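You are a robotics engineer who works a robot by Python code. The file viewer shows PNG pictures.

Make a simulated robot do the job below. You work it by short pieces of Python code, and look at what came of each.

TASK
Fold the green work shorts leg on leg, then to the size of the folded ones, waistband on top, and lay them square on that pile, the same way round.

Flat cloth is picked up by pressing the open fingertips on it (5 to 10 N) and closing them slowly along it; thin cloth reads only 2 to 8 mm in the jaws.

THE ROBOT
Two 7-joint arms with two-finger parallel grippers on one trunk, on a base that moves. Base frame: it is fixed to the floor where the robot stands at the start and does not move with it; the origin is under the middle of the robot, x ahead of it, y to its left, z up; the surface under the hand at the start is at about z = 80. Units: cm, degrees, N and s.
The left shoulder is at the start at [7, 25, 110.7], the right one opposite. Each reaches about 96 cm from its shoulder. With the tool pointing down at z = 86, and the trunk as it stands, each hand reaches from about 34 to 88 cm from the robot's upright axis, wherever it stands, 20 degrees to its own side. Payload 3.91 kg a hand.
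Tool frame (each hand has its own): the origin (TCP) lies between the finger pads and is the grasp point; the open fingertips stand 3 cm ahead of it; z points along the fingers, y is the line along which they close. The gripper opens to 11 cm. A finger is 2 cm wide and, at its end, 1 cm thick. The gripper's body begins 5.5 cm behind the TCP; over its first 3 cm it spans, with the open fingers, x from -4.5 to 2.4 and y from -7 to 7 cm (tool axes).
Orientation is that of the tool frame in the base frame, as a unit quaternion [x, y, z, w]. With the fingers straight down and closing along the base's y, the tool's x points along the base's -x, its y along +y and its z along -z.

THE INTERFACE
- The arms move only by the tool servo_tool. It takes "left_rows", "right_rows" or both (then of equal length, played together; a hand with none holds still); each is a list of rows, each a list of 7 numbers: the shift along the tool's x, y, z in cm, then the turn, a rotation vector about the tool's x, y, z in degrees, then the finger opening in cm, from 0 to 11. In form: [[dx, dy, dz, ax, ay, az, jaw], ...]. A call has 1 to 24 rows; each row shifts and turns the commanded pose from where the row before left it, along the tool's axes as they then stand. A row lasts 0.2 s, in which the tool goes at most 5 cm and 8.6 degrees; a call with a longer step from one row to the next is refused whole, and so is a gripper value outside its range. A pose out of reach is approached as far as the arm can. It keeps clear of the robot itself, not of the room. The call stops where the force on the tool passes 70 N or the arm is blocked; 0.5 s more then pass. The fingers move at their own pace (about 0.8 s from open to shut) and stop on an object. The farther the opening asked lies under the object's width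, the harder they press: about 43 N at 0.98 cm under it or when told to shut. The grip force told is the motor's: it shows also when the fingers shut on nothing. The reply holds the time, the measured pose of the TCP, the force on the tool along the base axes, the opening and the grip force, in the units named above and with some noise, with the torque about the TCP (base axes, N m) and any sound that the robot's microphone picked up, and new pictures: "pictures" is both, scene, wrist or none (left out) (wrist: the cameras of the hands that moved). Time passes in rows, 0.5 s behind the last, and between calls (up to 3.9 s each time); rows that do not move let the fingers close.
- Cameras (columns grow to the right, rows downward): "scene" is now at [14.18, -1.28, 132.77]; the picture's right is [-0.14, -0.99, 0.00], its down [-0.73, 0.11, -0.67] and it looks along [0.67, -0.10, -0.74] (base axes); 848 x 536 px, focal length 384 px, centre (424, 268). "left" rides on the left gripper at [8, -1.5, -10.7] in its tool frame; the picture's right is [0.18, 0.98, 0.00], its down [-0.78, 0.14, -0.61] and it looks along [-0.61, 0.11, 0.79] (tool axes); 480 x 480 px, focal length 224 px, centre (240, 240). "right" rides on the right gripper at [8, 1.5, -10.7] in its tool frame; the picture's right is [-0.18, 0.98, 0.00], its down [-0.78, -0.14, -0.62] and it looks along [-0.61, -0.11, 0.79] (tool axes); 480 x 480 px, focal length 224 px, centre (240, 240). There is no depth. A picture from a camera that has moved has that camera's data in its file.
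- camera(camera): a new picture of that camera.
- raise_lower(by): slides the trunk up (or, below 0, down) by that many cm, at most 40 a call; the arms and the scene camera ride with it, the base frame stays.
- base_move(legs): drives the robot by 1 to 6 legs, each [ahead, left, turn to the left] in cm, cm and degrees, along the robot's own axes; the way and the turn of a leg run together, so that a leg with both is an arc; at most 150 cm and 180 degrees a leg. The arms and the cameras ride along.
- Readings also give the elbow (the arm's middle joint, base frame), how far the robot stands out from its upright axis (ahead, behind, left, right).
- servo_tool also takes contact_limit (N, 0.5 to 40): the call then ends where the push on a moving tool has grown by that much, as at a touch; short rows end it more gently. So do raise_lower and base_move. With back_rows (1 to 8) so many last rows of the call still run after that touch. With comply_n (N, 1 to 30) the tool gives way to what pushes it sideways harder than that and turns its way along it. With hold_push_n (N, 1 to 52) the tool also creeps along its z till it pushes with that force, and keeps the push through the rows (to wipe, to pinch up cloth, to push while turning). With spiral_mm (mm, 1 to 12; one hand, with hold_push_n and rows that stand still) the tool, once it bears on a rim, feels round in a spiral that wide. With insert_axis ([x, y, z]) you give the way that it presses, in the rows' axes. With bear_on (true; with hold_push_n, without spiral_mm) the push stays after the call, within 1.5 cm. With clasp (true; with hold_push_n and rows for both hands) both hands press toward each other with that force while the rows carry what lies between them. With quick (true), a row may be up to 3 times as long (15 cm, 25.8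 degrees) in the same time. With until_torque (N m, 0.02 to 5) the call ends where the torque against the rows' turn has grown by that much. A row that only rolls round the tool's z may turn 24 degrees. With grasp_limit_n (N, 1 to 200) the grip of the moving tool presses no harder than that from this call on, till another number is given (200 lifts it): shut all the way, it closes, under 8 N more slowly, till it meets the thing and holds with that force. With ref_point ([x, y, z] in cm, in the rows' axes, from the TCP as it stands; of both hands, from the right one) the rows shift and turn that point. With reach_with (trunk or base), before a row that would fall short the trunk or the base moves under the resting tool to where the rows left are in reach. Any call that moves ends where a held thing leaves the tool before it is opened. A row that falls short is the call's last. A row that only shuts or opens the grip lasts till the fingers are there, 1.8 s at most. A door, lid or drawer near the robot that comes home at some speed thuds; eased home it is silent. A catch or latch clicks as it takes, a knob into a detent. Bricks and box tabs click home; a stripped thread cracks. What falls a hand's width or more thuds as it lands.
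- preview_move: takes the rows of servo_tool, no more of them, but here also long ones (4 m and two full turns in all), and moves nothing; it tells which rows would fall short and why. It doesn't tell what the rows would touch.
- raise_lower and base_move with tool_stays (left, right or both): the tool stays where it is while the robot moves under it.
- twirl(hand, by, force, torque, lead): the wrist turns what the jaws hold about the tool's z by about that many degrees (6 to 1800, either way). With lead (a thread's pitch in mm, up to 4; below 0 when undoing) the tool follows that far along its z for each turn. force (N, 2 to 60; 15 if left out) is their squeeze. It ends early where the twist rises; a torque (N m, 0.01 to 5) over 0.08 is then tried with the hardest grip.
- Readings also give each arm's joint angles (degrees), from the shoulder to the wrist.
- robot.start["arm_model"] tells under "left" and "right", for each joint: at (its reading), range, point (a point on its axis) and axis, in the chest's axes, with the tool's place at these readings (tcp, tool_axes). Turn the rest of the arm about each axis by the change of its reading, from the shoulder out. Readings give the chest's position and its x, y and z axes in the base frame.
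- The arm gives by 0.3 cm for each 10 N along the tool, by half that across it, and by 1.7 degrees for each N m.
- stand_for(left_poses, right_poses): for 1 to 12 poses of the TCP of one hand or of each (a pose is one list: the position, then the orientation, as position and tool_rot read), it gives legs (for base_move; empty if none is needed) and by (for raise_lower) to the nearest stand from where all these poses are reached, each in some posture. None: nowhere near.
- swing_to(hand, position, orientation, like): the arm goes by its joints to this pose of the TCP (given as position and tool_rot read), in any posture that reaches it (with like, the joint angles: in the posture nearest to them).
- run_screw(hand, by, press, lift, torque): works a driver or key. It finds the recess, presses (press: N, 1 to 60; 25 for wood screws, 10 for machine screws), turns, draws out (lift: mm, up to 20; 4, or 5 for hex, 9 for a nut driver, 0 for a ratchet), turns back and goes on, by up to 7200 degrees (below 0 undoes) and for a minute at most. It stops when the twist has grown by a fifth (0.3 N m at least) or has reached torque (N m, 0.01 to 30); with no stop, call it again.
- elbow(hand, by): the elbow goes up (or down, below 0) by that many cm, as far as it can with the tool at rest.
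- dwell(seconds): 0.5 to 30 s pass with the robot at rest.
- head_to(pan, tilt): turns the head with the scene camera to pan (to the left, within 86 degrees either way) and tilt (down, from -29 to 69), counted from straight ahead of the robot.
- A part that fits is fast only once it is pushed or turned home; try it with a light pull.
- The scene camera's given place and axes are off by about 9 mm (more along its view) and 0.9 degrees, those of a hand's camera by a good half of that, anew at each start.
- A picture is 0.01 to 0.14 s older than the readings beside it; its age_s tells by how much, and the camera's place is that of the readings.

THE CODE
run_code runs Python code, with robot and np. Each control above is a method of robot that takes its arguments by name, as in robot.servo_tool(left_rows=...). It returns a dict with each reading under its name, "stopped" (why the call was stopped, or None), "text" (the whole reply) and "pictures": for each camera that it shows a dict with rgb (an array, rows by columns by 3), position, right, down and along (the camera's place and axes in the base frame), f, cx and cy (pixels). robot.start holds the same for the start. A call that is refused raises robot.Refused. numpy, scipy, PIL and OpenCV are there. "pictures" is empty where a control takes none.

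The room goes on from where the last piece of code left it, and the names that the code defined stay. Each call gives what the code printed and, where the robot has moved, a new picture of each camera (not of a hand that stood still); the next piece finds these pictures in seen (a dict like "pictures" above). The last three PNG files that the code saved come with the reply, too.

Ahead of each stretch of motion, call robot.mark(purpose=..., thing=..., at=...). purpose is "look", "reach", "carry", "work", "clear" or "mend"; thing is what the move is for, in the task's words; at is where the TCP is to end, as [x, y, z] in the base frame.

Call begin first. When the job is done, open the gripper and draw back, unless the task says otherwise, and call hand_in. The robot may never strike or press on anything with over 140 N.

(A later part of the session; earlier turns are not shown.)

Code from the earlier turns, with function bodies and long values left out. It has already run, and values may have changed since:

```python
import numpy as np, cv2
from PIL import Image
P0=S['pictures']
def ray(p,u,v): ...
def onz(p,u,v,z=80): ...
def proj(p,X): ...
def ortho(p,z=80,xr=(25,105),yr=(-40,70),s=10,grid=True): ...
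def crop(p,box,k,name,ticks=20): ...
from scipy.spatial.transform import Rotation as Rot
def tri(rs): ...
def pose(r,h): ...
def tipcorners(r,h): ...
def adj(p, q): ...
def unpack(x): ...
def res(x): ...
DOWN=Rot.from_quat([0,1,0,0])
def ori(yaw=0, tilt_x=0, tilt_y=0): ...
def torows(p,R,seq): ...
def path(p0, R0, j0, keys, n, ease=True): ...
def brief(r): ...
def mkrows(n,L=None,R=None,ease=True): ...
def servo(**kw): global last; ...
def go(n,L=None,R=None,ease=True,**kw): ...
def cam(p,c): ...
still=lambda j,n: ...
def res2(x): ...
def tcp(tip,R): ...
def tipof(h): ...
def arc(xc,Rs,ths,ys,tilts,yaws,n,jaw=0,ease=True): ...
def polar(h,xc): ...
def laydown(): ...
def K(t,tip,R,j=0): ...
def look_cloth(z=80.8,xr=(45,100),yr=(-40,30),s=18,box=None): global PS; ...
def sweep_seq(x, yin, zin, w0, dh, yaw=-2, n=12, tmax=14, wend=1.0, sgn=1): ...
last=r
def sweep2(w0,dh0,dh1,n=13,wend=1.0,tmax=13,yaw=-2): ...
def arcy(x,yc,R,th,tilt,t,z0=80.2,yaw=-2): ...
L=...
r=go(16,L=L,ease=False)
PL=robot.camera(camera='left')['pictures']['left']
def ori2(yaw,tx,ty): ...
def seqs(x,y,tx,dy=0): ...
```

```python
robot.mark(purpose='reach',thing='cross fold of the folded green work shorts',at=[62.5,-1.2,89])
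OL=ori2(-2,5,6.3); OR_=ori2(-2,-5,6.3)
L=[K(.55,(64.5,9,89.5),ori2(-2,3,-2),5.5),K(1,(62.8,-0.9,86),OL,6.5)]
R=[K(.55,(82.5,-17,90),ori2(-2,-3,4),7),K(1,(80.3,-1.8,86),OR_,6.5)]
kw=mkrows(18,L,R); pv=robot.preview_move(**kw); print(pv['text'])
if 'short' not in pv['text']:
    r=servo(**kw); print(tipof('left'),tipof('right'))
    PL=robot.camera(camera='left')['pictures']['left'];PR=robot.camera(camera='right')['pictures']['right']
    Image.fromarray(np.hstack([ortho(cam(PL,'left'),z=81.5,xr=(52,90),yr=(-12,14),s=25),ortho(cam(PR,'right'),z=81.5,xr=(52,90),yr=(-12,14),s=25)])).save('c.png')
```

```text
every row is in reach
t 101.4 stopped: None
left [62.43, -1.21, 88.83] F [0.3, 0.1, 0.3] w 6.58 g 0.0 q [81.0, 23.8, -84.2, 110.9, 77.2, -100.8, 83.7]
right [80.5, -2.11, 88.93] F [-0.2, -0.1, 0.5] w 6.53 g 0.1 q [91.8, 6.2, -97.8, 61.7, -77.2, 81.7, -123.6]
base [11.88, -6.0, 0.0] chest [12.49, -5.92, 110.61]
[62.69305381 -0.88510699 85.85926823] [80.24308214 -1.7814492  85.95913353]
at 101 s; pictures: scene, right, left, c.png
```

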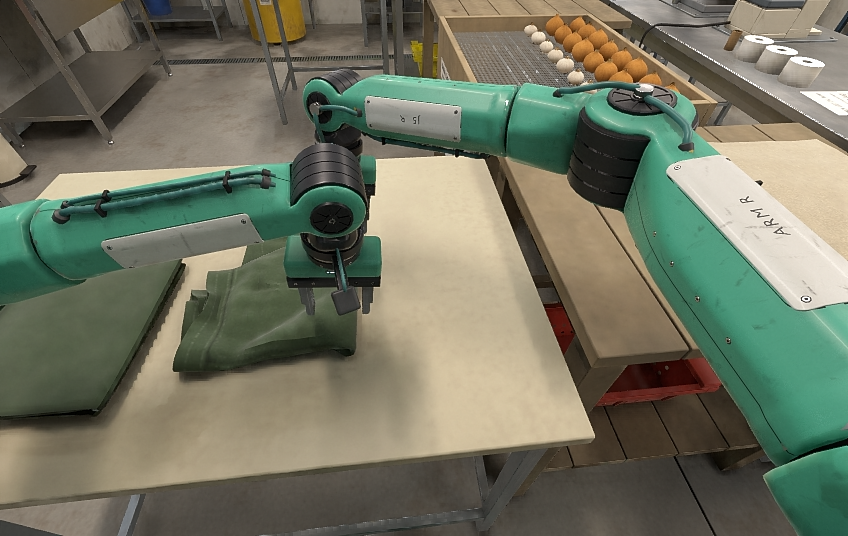

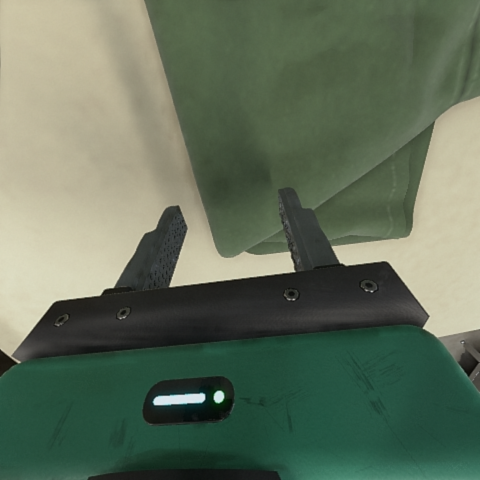

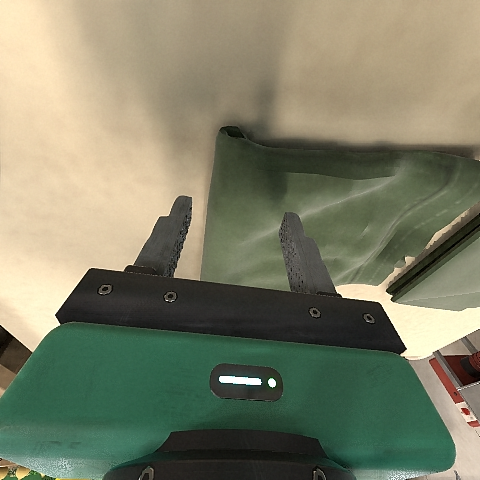

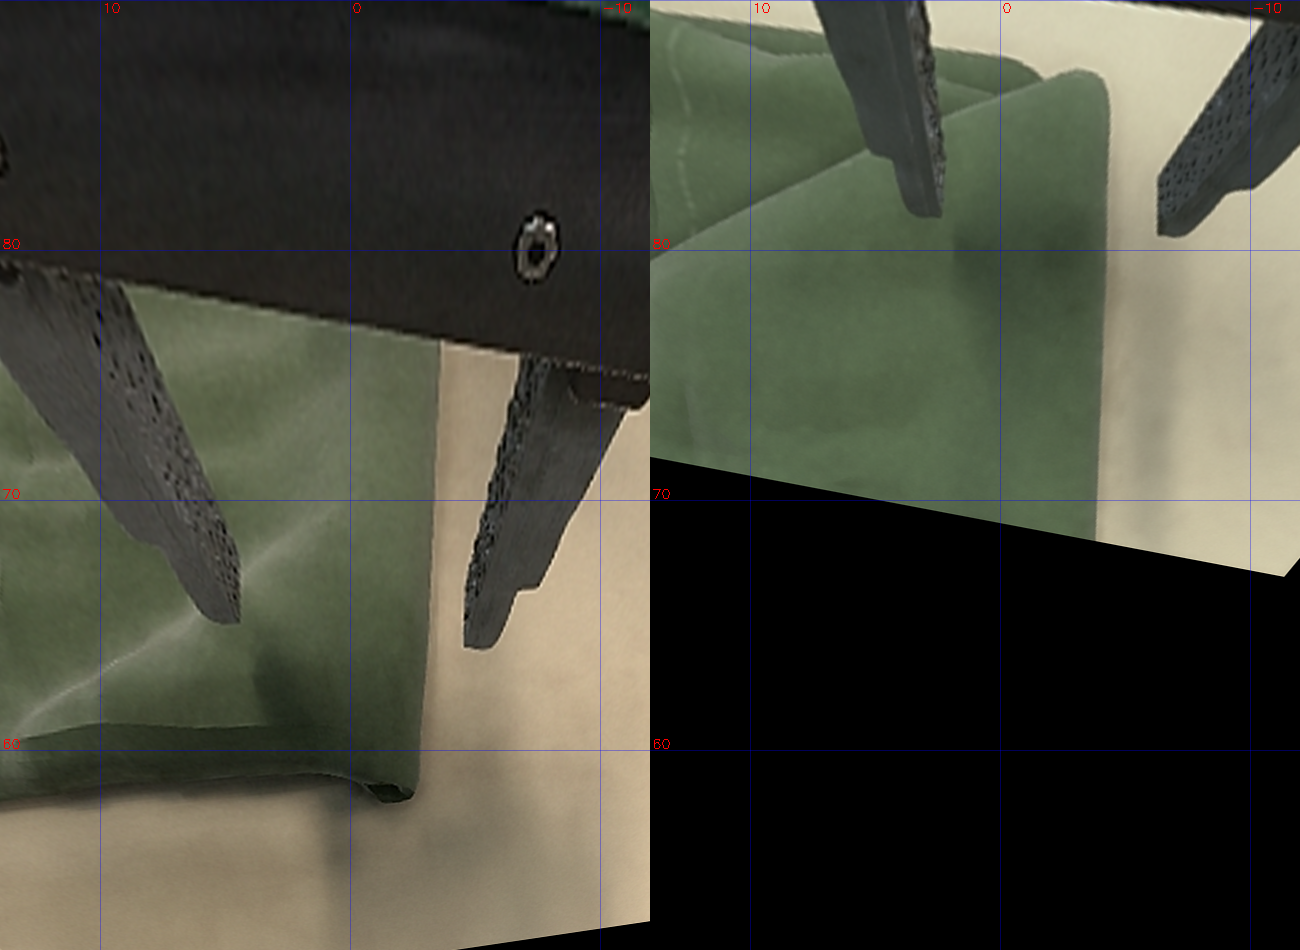

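```python
robot.mark(purpose='reach',thing='cross fold of the folded green work shorts',at=[62.5,-1.2,83.3])
r=go(5,[K(1,(62.8,-0.9,81.6),OL,6.5)],[K(1,(80.3,-2.05,81.6),OR_,6.5)],contact_limit=6)
r=servo(left_rows=still(6.5,9),right_rows=still(6.5,9),hold_push_n=8)
for h in('left','right'): print(h,r[h+'_ft_torque'],r.get(h+'_mean force'),tipof(h),pose(last,h)[1].apply([0,0,1]))
```

```text
t 103.6 stopped: None
left [62.58, -1.17, 84.65] F [-0.2, -0.2, 0.3] w 6.58 g 0.1 q [77.5, 24.0, -86.7, 110.1, 72.5, -97.8, 83.1]
right [80.52, -2.49, 84.54] F [-0.5, -0.4, 0.7] w 6.53 g 0.1 q [88.5, 6.5, -99.1, 61.7, -79.5, 78.1, -124.1]
base [11.88, -6.0, 0.0] chest [12.52, -5.91, 110.64]
t 105.5 stopped: None
left [62.66, -1.09, 83.03] F [-1.1, -1.8, 6.7] w 6.58 g 0.1 q [76.1, 24.1, -87.6, 109.3, 70.8, -96.7, 82.8]
right [80.44, -2.31, 83.37] F [-0.9, -1.1, 6.5] w 6.53 g 0.1 q [87.6, 6.0, -99.6, 61.0, -80.2, 77.3, -124.3]
base [11.88, -6.0, 0.0] chest [12.35, -5.97, 110.63]
left [-0.01, 0.11, -0.03] [-0.08, -0.56, 2.01] [62.93992158 -0.77059229 80.06021505] [ 0.09330719  0.10646924 -0.98992832]
right [-0.07, -0.02, -0.02] [0.17, -0.9, 3.92] [80.22501504 -1.97074915 80.3970065 ] [-0.07166165  0.11308362 -0.99099783]
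at 106 s; pictures: scene, right, left
```

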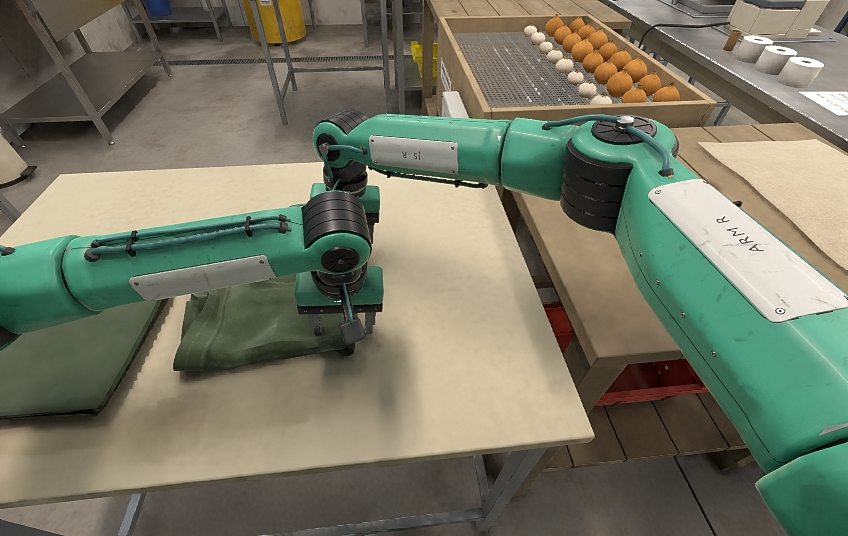

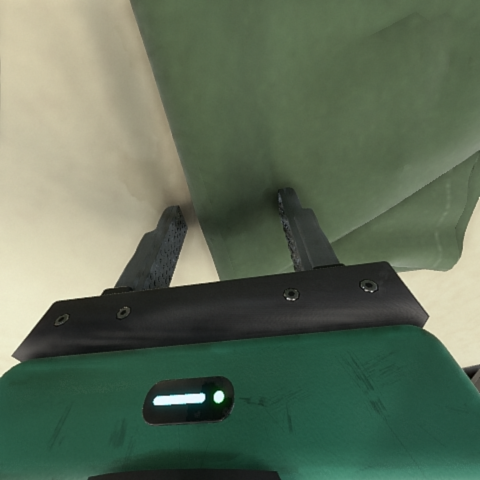

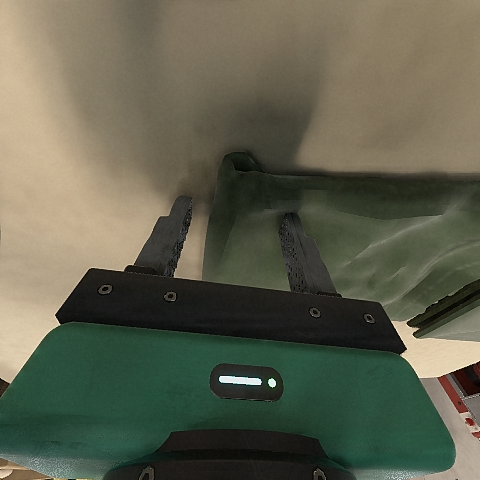

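```python
rows=sweep2(6.5,.8,.77,n=11,wend=1.2,tmax=20,yaw=0)
print(np.round(rows,2))
full=rows+[[0,.1,0,0,0,0,0]]+still(0,3)
print(robot.preview_move(left_rows=full,right_rows=full)['text'])
r=servo(left_rows=full,right_rows=full,hold_push_n=7)
for h in('left','right'): print(h,r[h+'_ft_torque'],r.get(h+'_mean force'),tipof(h),pose(last,h)[1].apply([0,0,1]))
PL=robot.camera(camera='left')['pictures']['left'];PR=robot.camera(camera='right')['pictures']['right']
crop(PL,(140,100,340,290),5,'a.png');crop(PR,(130,100,330,290),5,'b.png')
```

```text
[[ 0.    0.22  0.03 -0.32  0.    0.    6.02]
 [ 0.    0.22  0.03 -0.37  0.    0.    5.54]
 [ 0.    0.21  0.03 -0.58  0.    0.    5.05]
 [ 0.    0.21  0.03 -0.68  0.    0.    4.57]
 [ 0.    0.2   0.03 -0.82  0.    0.    4.09]
 [ 0.    0.19  0.03 -1.    0.    0.    3.61]
 [ 0.    0.18  0.03 -1.25  0.    0.    3.13]
 [ 0.    0.16  0.04 -1.61  0.    0.    2.65]
 [ 0.    0.13  0.04 -2.15  0.    0.    2.16]
 [ 0.    0.08  0.05 -3.02  0.    0.    1.68]
 [ 0.    0.14  0.02 -1.93  0.    0.    1.2 ]]
every row is in reach
t 114.0 stopped: None
left [62.82, 0.97, 83.04] F [0.7, -2.1, 7.0] w 0.82 g 40.5 q [78.7, 20.6, -92.0, 106.7, 70.8, -106.8, 84.5]
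right [80.45, -0.34, 83.44] F [-1.3, -2.2, 6.9] w 1.0 g 41.4 q [83.8, 9.6, -93.9, 63.9, -77.7, 68.8, -126.4]
base [11.88, -6.0, 0.0] chest [12.38, -5.99, 110.62]
left [0.05, 0.02, 0.01] [0.57, -2.02, 6.3] [63.11251976  1.99376521 80.23530091] [ 0.09750659  0.34125507 -0.9348997 ]
right [0.01, -0.06, 0.0] [-1.33, -1.95, 6.44] [80.25214423  0.7044436  80.63464964] [-0.06595192  0.34814787 -0.93511679]
at 115 s; pictures: scene, right, left, a.png, b.png
```

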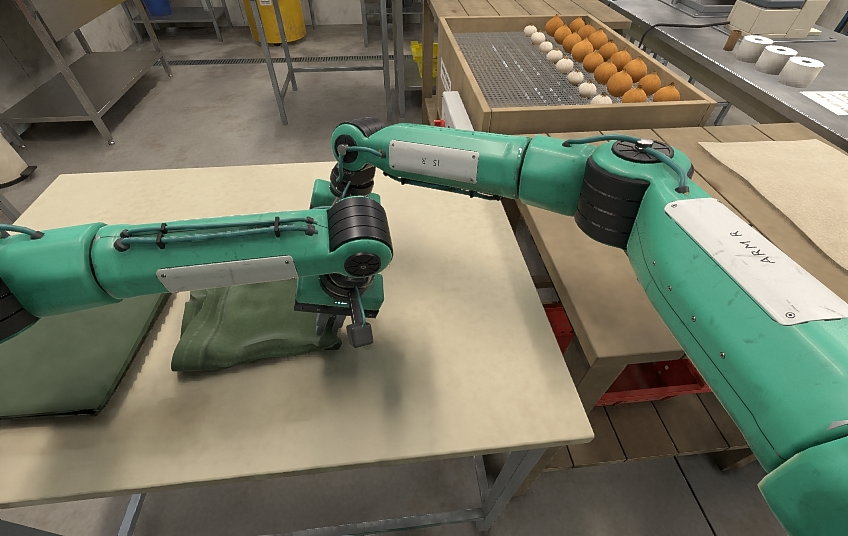

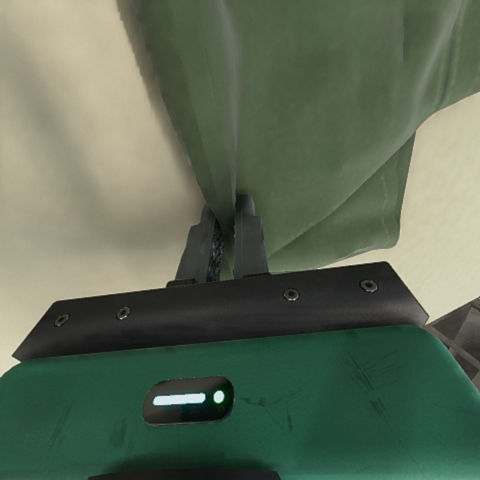

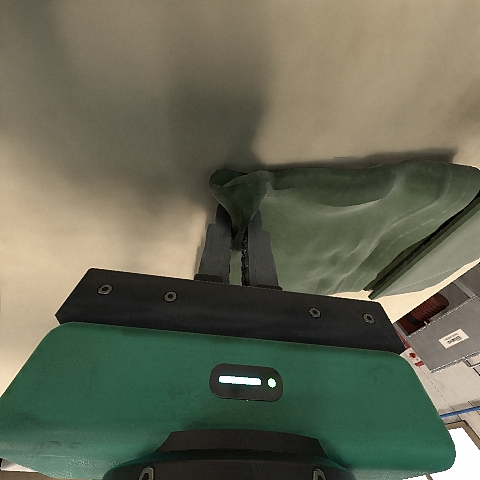

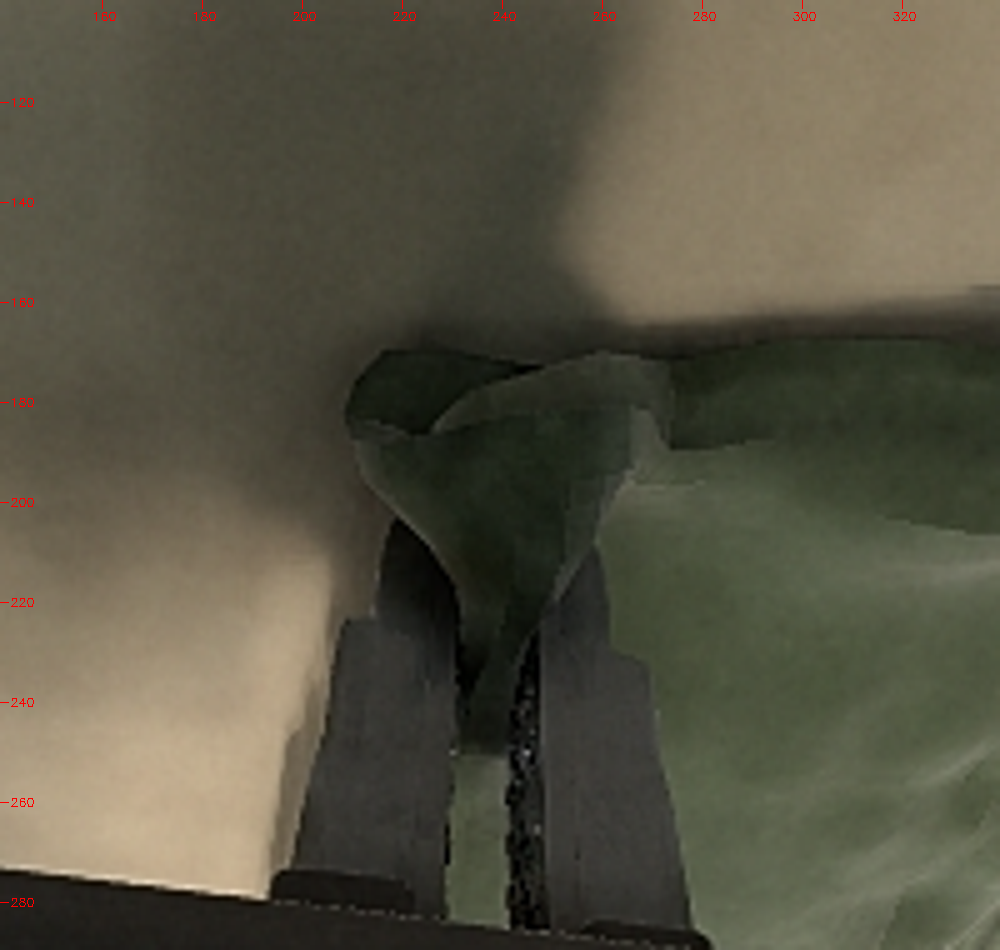

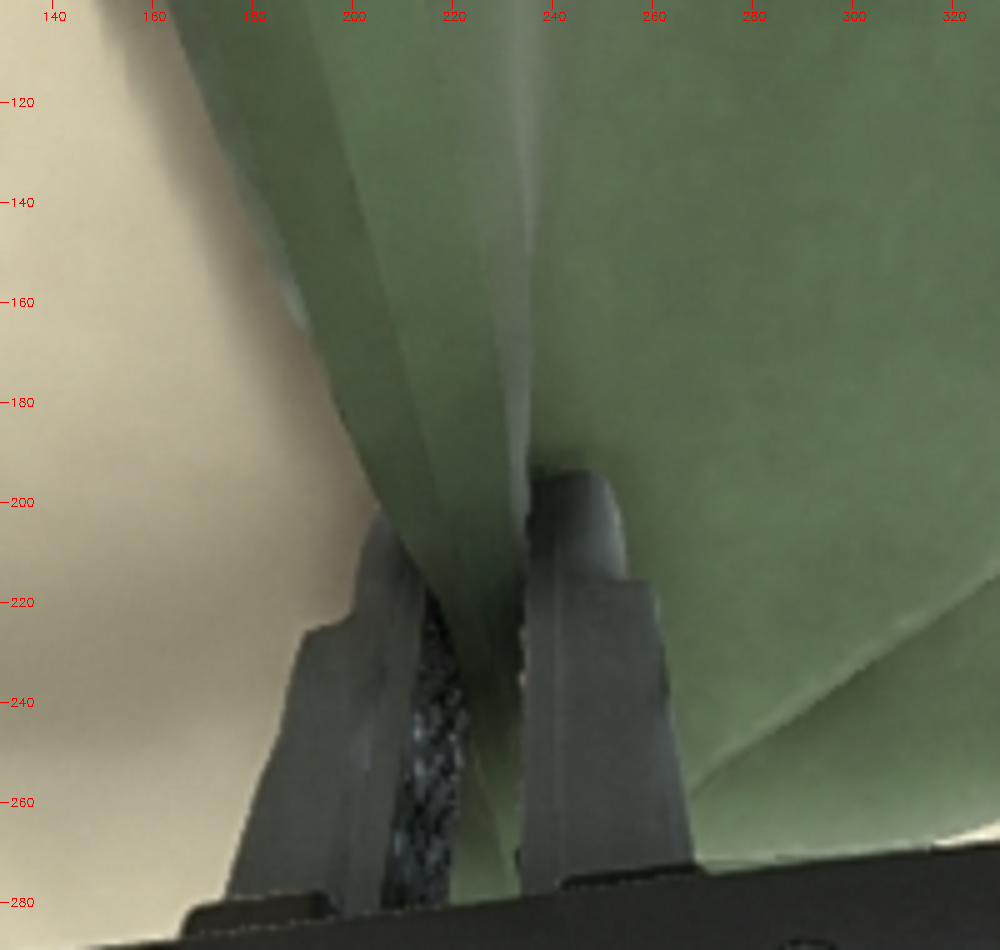

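```python
A_=np.array([[57.8,-2.7],[85.5,-3.9],[58,22.5],[76,22.8],[90.2,16.8]]);B_=np.array([[53.5,29.5],[80.5,26.7],[55.3,55.6],[74,54],[83.8,45]])
a=A_-A_.mean(0);b=B_-B_.mean(0); th=np.arctan2((a[:,0]*b[:,1]-a[:,1]*b[:,0]).sum(),(a*b).sum())
R2=np.array([[np.cos(th),-np.sin(th)],[np.sin(th),np.cos(th)]])
T2=lambda p:(np.array(p)[...,:2]-A_.mean(0))@R2.T+B_.mean(0)
print(np.degrees(th),(T2(A_)-B_).round(1))
G0={h:tipof(h) for h in('left','right')}
GT={h:T2(G0[h]) for h in G0}; print(G0,GT)
YAWT=-2+np.degrees(th)
ydir=R2@np.array([0.03,1.0]); print(ydir)
def keyset(h,spec):
    v=5 if h=='left' else -5
    return [K(t,tip,ori2(yaw,v,ty),0) for t,tip,yaw,ty in spec]
ks={}
for h in G0:
    g=G0[h]; end=np.r_[GT[h]+[1.3,-15.5],106.8]
    ks[h]=keyset(h,[(.15,g+[0,.6,2.6],-2,20),(.55,np.r_[g[:2]+(end[:2]-g[:2])*[.25,.55],94],-3,19),(1,end,YAWT,16)])
    print(h,end)
kw=mkrows(20,ks['left'],ks['right']); pv=robot.preview_move(**kw); print(pv['text'])
robot.mark(purpose='carry',thing='folded green work shorts onto the pile',at=[59.3,32,86])
if 'short' not in pv['text']:
    r=servo(**kw); print(tipof('left'),tipof('right'))
    look_cloth(z=82,box=(100,120,420,380),xr=(48,98),yr=(-15,35),s=20)
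```

```text
-5.324647636988019 [[-1.   0.4]
 [-0.5 -0.6]
 [-0.3 -0.7]
 [-1.  -0.4]
 [ 2.8  1.3]]
{'left': array([63.11251976,  1.99376521, 80.23530091]), 'right': array([80.25214423,  0.7044436 , 80.63464964])} {'left': array([58.23229431, 34.05700677]), 'right': array([75.17831142, 31.18271007])}
[0.12266947 0.9929009 ]
left [ 59.53229431  18.55700677 106.8       ]
right [ 76.47831142  15.68271007 106.8       ]
every row is in reach
t 125.2 stopped: None
left [59.17, 17.93, 109.46] F [0.4, -0.6, -1.0] w 0.78 g 38.2 q [124.0, 47.4, -101.0, 120.6, 105.1, -103.3, 63.2]
right [76.63, 15.05, 109.31] F [-0.9, -0.4, -0.7] w 0.97 g 39.2 q [104.7, -12.4, -86.0, 44.5, -69.5, 87.9, -113.1]
base [11.88, -6.0, 0.0] chest [12.47, -5.79, 110.68]
[ 59.50610851  18.71960424 106.58535981] [ 76.48528986  15.89892892 106.43626051]
at 126 s; pictures: scene, right, left, o1.png, a.png
```

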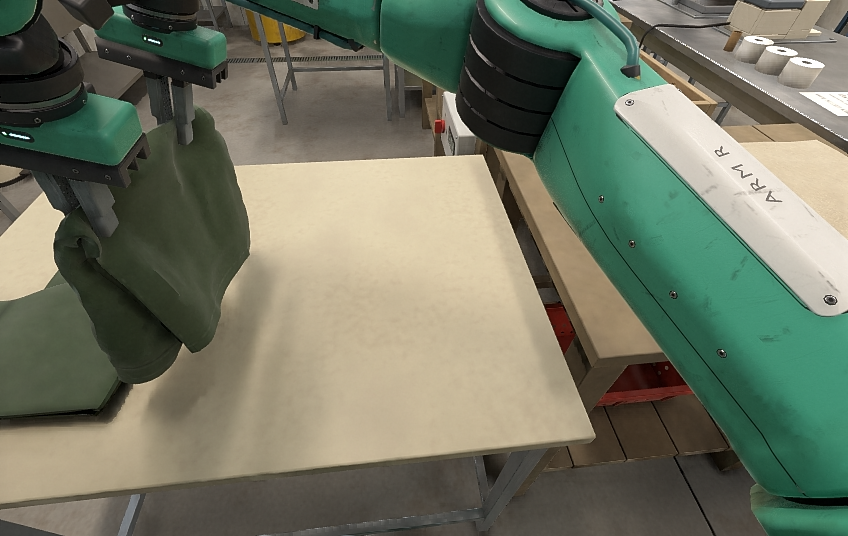

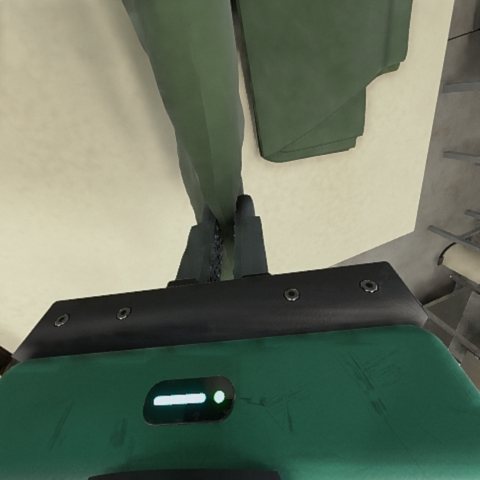

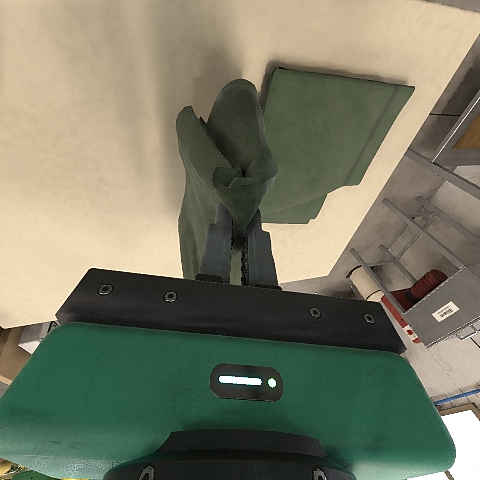

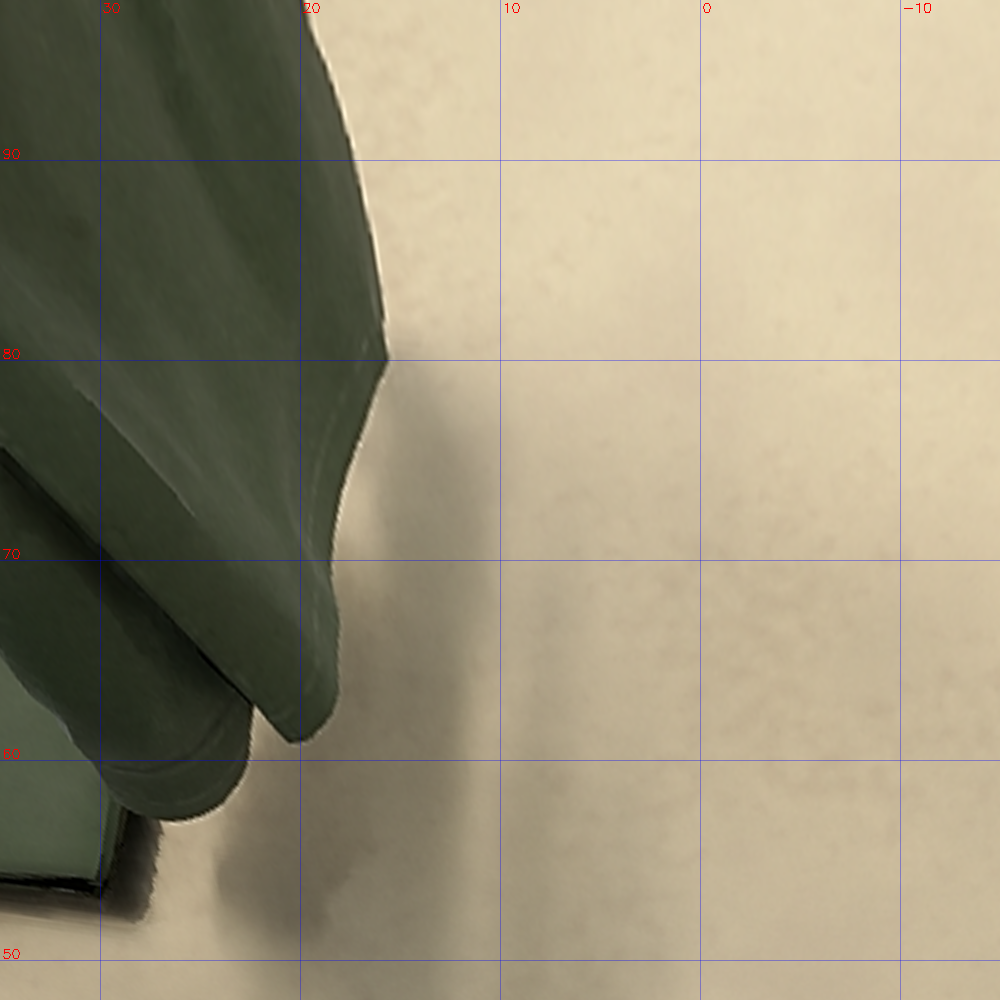

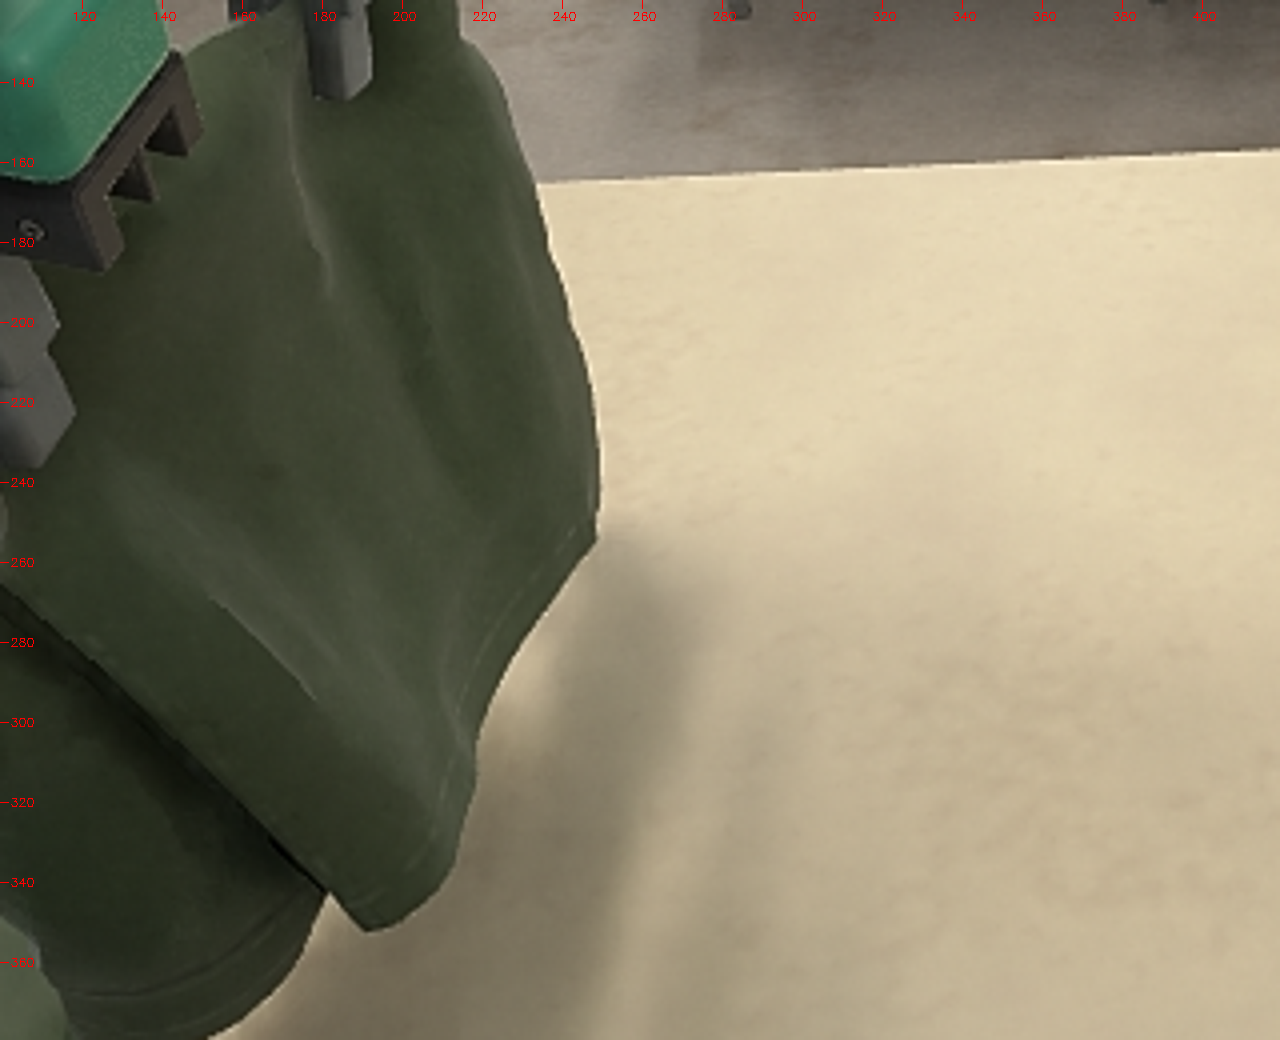

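```python
PL=robot.camera(camera='left')['pictures']['left'];PR=robot.camera(camera='right')['pictures']['right']
cl_=cam(PL,'left');cr_=cam(PR,'right');cs_=cam(PS,'scene')
print('waist bottom',tri([ray(cl_,240,80),ray(cs_,136,384)]))
print('hem near',tri([ray(cl_,190,106),ray(cs_,192,352)]))
c0=cam(P0['left'],'left'); s0=cam(P0['scene'],'scene')
print('pile waist near',tri([ray(cl_,415,87),ray(c0,436.5,188)]),onz(cl_,415,87,82.5))
print('pile waist far',tri([ray(cl_,359,185),ray(c0,368.5,266.5),ray(s0,64,247),ray(cr_,398,70)]))
print('pile fold near',tri([ray(cl_,276,68),ray(c0,288.5,148),ray(s0,176.5,325.5)]))
print('pile hem',tri([ray(cr_,356,146),ray(c0,308.5,291),ray(s0,143,207.5),ray(cl_,308,223)]))
Image.fromarray(np.hstack([ortho(cl_,z=82.5,xr=(48,90),yr=(22,62),s=15),ortho(cr_,z=82.5,xr=(48,90),yr=(22,62),s=15)])).save('b.png')
crop(PL,(150,50,430,290),4,'a.png')
```

```text
waist bottom (array([54.66097966, 23.8628833 , 85.8186283 ]), [np.float64(0.040361301755446846), np.float64(0.04036130175545663)])
hem near (array([57.2119357 , 17.25109863, 87.54911455]), [np.float64(0.005502364612091113), np.float64(0.0055023646120895536)])
pile waist near (array([55.27980727, 55.43594614, 82.6800129 ]), [np.float64(0.02138138913400816), np.float64(0.02138138913399677)]) [55.29596792 55.61006088 82.5       ]
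pile waist far (array([76.3158799 , 56.36032599, 79.7044177 ]), [np.float64(0.7868759057369366), np.float64(0.34505113144839666), np.float64(0.675010505629992), np.float64(1.3720582786235311)])
pile fold near (array([53.7196729 , 29.74371927, 82.35809607]), [np.float64(0.11464608348493982), np.float64(0.09168602148999791), np.float64(0.1854631579528039)])
pile hem (array([86.32141756, 45.78189914, 80.37171529]), [np.float64(0.376163468251893), np.float64(0.1401869503062139), np.float64(0.38162485563872456), np.float64(0.4427817738682123)])
at 128 s; pictures: b.png, a.png
```

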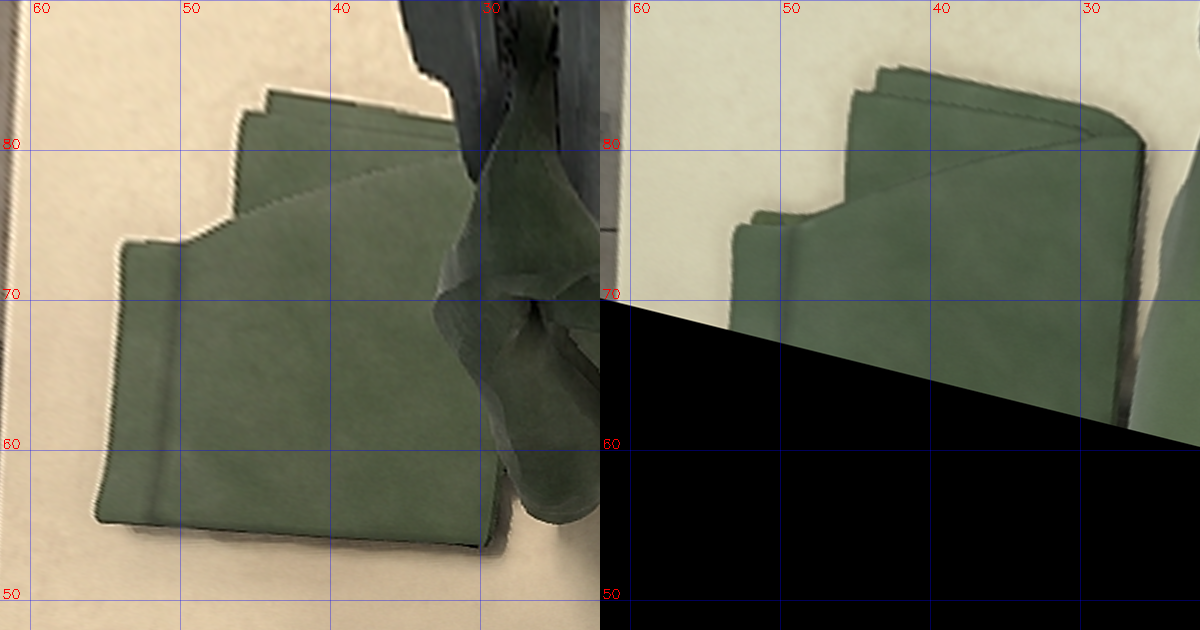

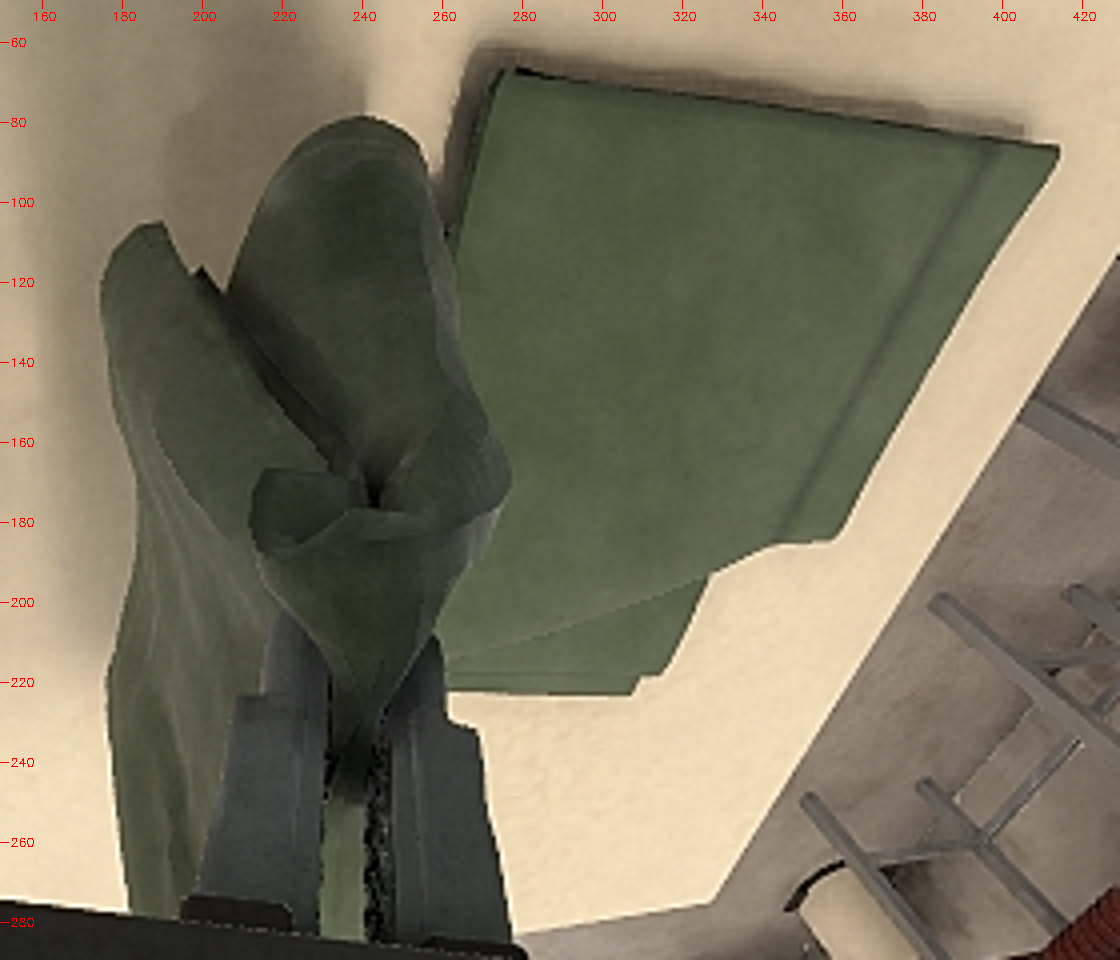

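```python
th=np.radians(-4.2); R2=np.array([[np.cos(th),-np.sin(th)],[np.sin(th),np.cos(th)]])
T2=lambda p:(np.array(p)[...,:2]-A_[:4].mean(0))@R2.T+B_[:4].mean(0)+[-.1,0]
print((T2(A_)-B_).round(1)); GT={h:T2(G0[h]) for h in G0}; print(GT)
YAWT=-2-4.2
def layspec(h,dy=0,tilt=38):
    g=GT[h]; P=lambda d,z:np.array([g[0]+.06*d,g[1]+d+dy,z])
    dz=0 if h=='left' else .3
    return [(.2,P(19.5,103.3+dz),YAWT,18),(.45,P(14,97+dz),YAWT,24),(.75,P(7,89.5+dz),YAWT,32),(1,P(2,84.8+dz),YAWT,tilt)]
for tl in(30,38,45):
    kw=mkrows(20,keyset('left',layspec('left',-38,tl)),keyset('right',layspec('right',-38,tl)))
    print(tl,robot.preview_move(**kw)['text'])
```

```text
[[-0.2  0.5]
 [ 0.4  0. ]
 [ 0.1 -0.5]
 [-0.7  0.1]
 [ 3.3  2. ]]
{'left': array([58.96664373, 34.24438419]), 'right': array([75.96581176, 31.70324989])}
30 every row is in reach
38 every row is in reach
45 every row is in reach
at 128 s; pictures: scene
```

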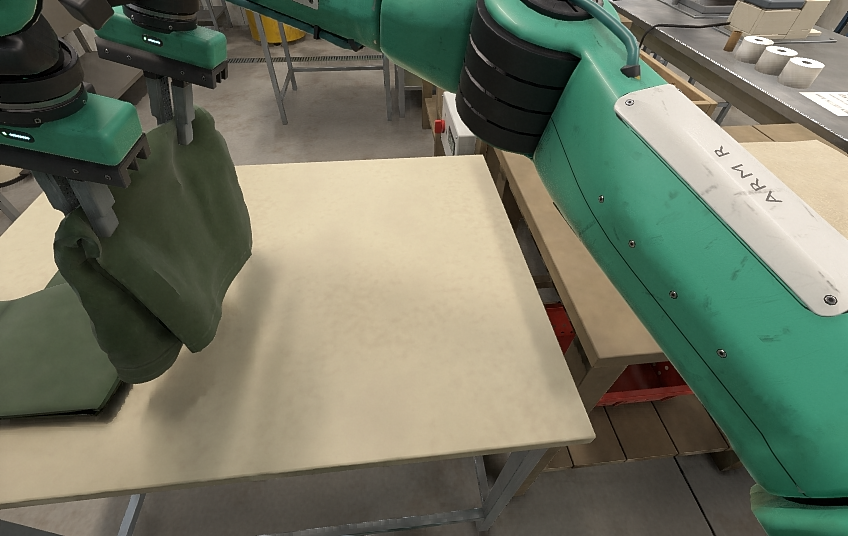

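```python
robot.mark(purpose='carry',thing='folded green work shorts onto the pile',at=[58.7,33,85.6])
r=robot.base_move(legs=[[0,38,0]]); last=r; brief(r); print(tipof('left'),tipof('right'))
look_cloth(z=82.5,box=(60,120,460,420),xr=(45,95),yr=(18,68),s=20)
```

```text
t 130.5 stopped: None
left [59.2, 55.3, 109.51] F [0.6, -0.5, -1.1] w 0.78 g 38.2 q [124.0, 47.2, -101.0, 120.5, 105.1, -103.4, 63.3]
right [76.69, 52.43, 109.39] F [-0.7, -0.2, -0.5] w 0.97 g 39.2 q [104.7, -12.2, -86.0, 44.7, -69.5, 87.8, -113.0]
base [12.36, 31.76, 0.2] chest [12.47, 31.76, 110.68]
[ 59.54302692  56.09451003 106.63752958] [ 76.5466042   53.28469942 106.51790555]
at 131 s; pictures: scene, right, left, o1.png, a.png
```

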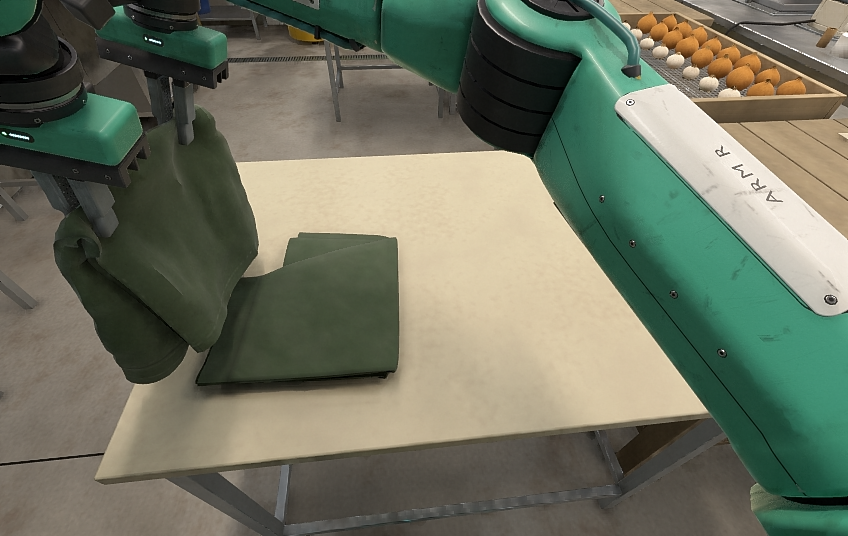

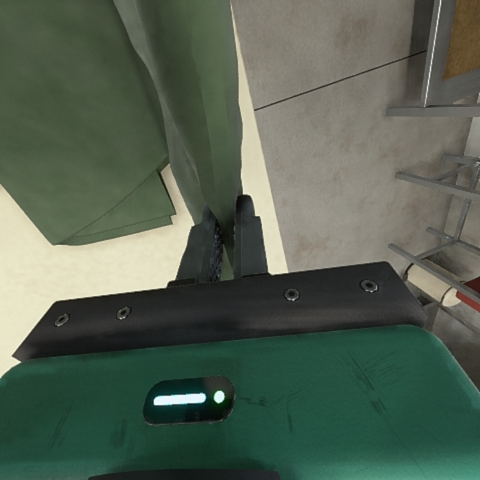

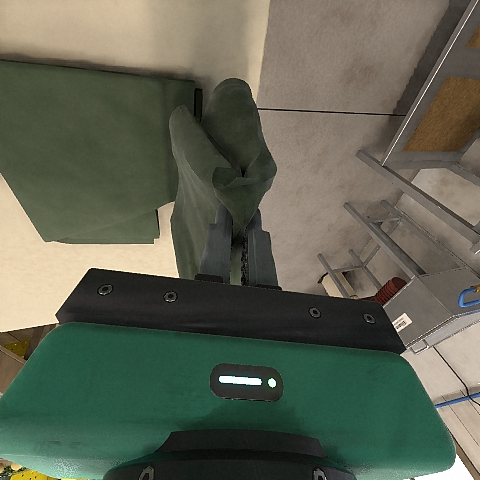

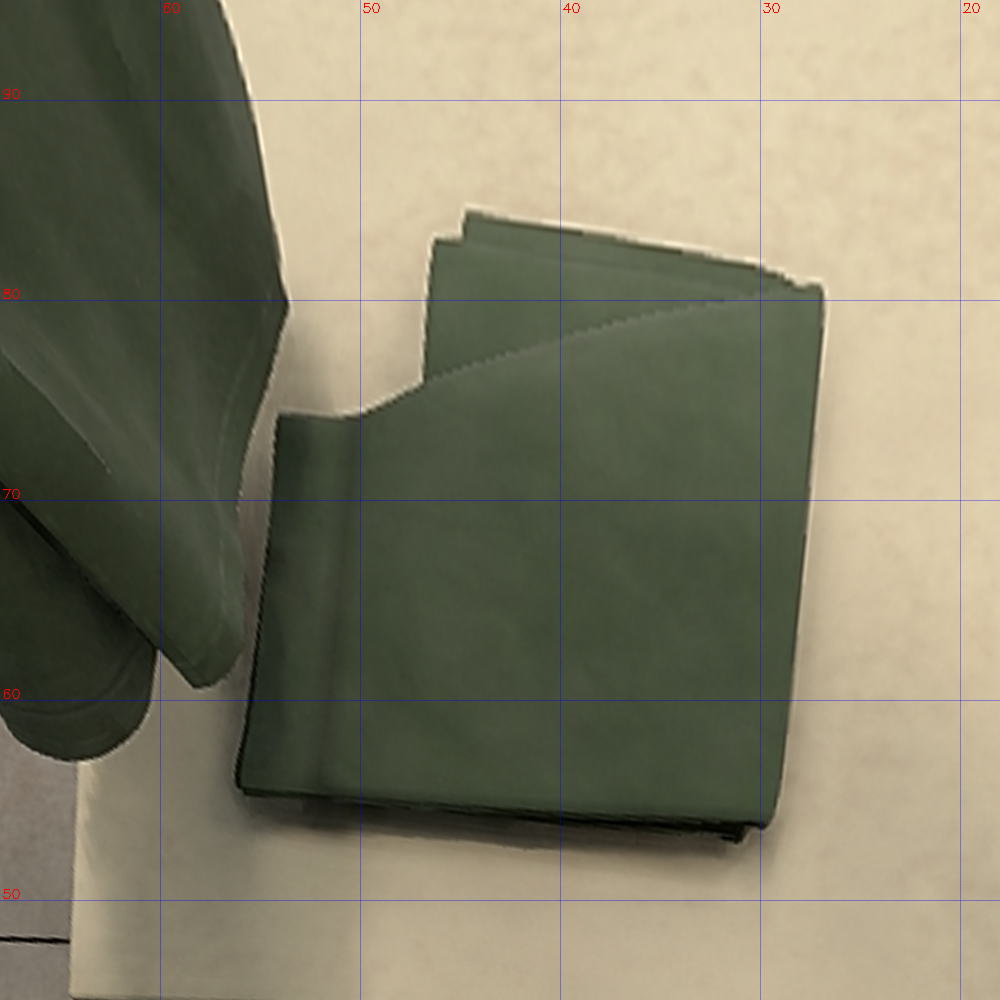

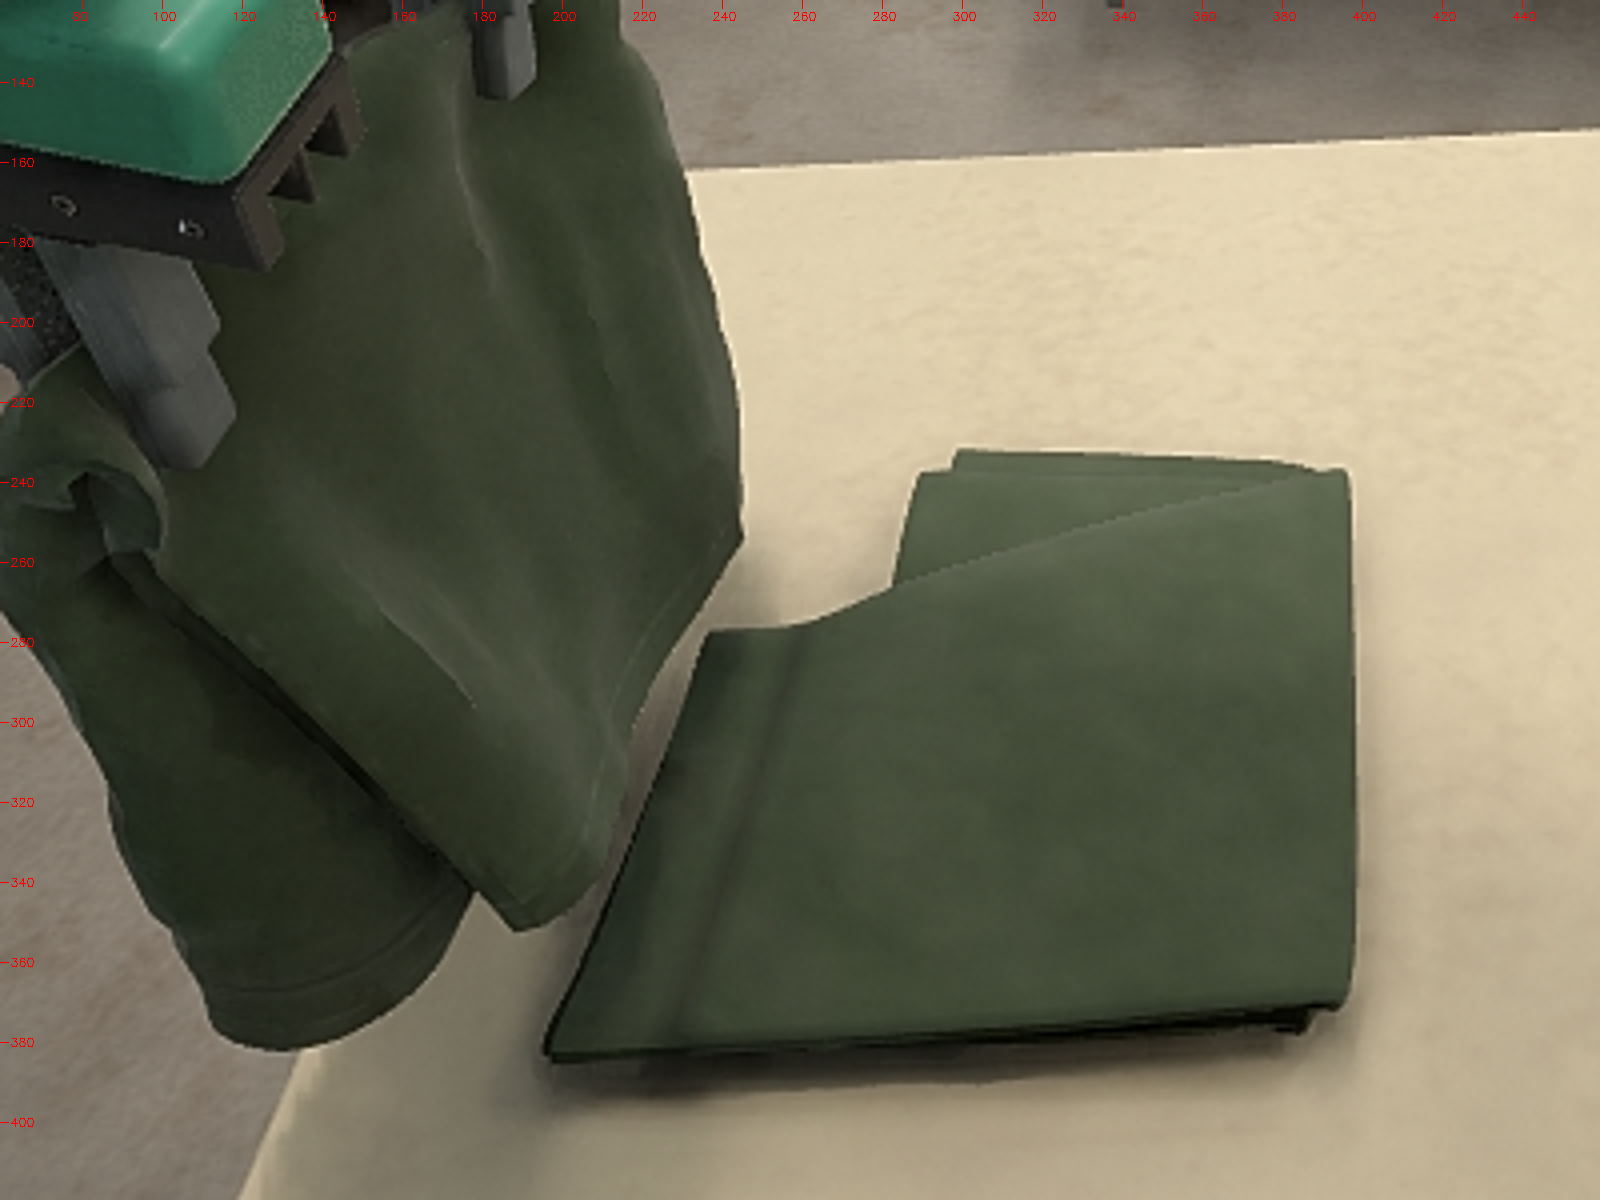

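```python
def spec1(h):
    g=GT[h]; P=lambda d,z:np.array([g[0]+.055*d,g[1]+d,z]); dz=0 if h=='left' else .2
    return [(.3,P(20.3,103.6+dz),YAWT,19),(.65,P(16.3,99.3+dz),YAWT,23),(1,P(11.8,94.6+dz),YAWT,28)]
kw=mkrows(12,keyset('left',spec1('left')),keyset('right',spec1('right'))); pv=robot.preview_move(**kw); print(pv['text'])
if 'short' not in pv['text']:
    r=servo(**kw); print(tipof('left'),tipof('right'))
    look_cloth(z=82.5,box=(120,150,440,420),xr=(45,95),yr=(18,68),s=20)
```

```text
every row is in reach
t 138.5 stopped: None
left [59.33, 44.75, 97.2] F [-0.2, -0.5, 0.2] w 0.78 g 38.3 q [112.7, 24.4, -108.6, 118.5, 96.3, -100.0, 84.2]
right [76.6, 42.2, 97.37] F [-0.5, -0.7, 0.1] w 0.95 g 39.6 q [91.6, 11.2, -86.9, 75.2, -75.3, 69.0, -110.6]
base [12.35, 31.78, 0.2] chest [12.47, 31.78, 110.73]
[59.70952474 46.1141685  94.55519277] [76.5259964  43.61591999 94.72619705]
at 139 s; pictures: scene, right, left, o1.png, a.png
```

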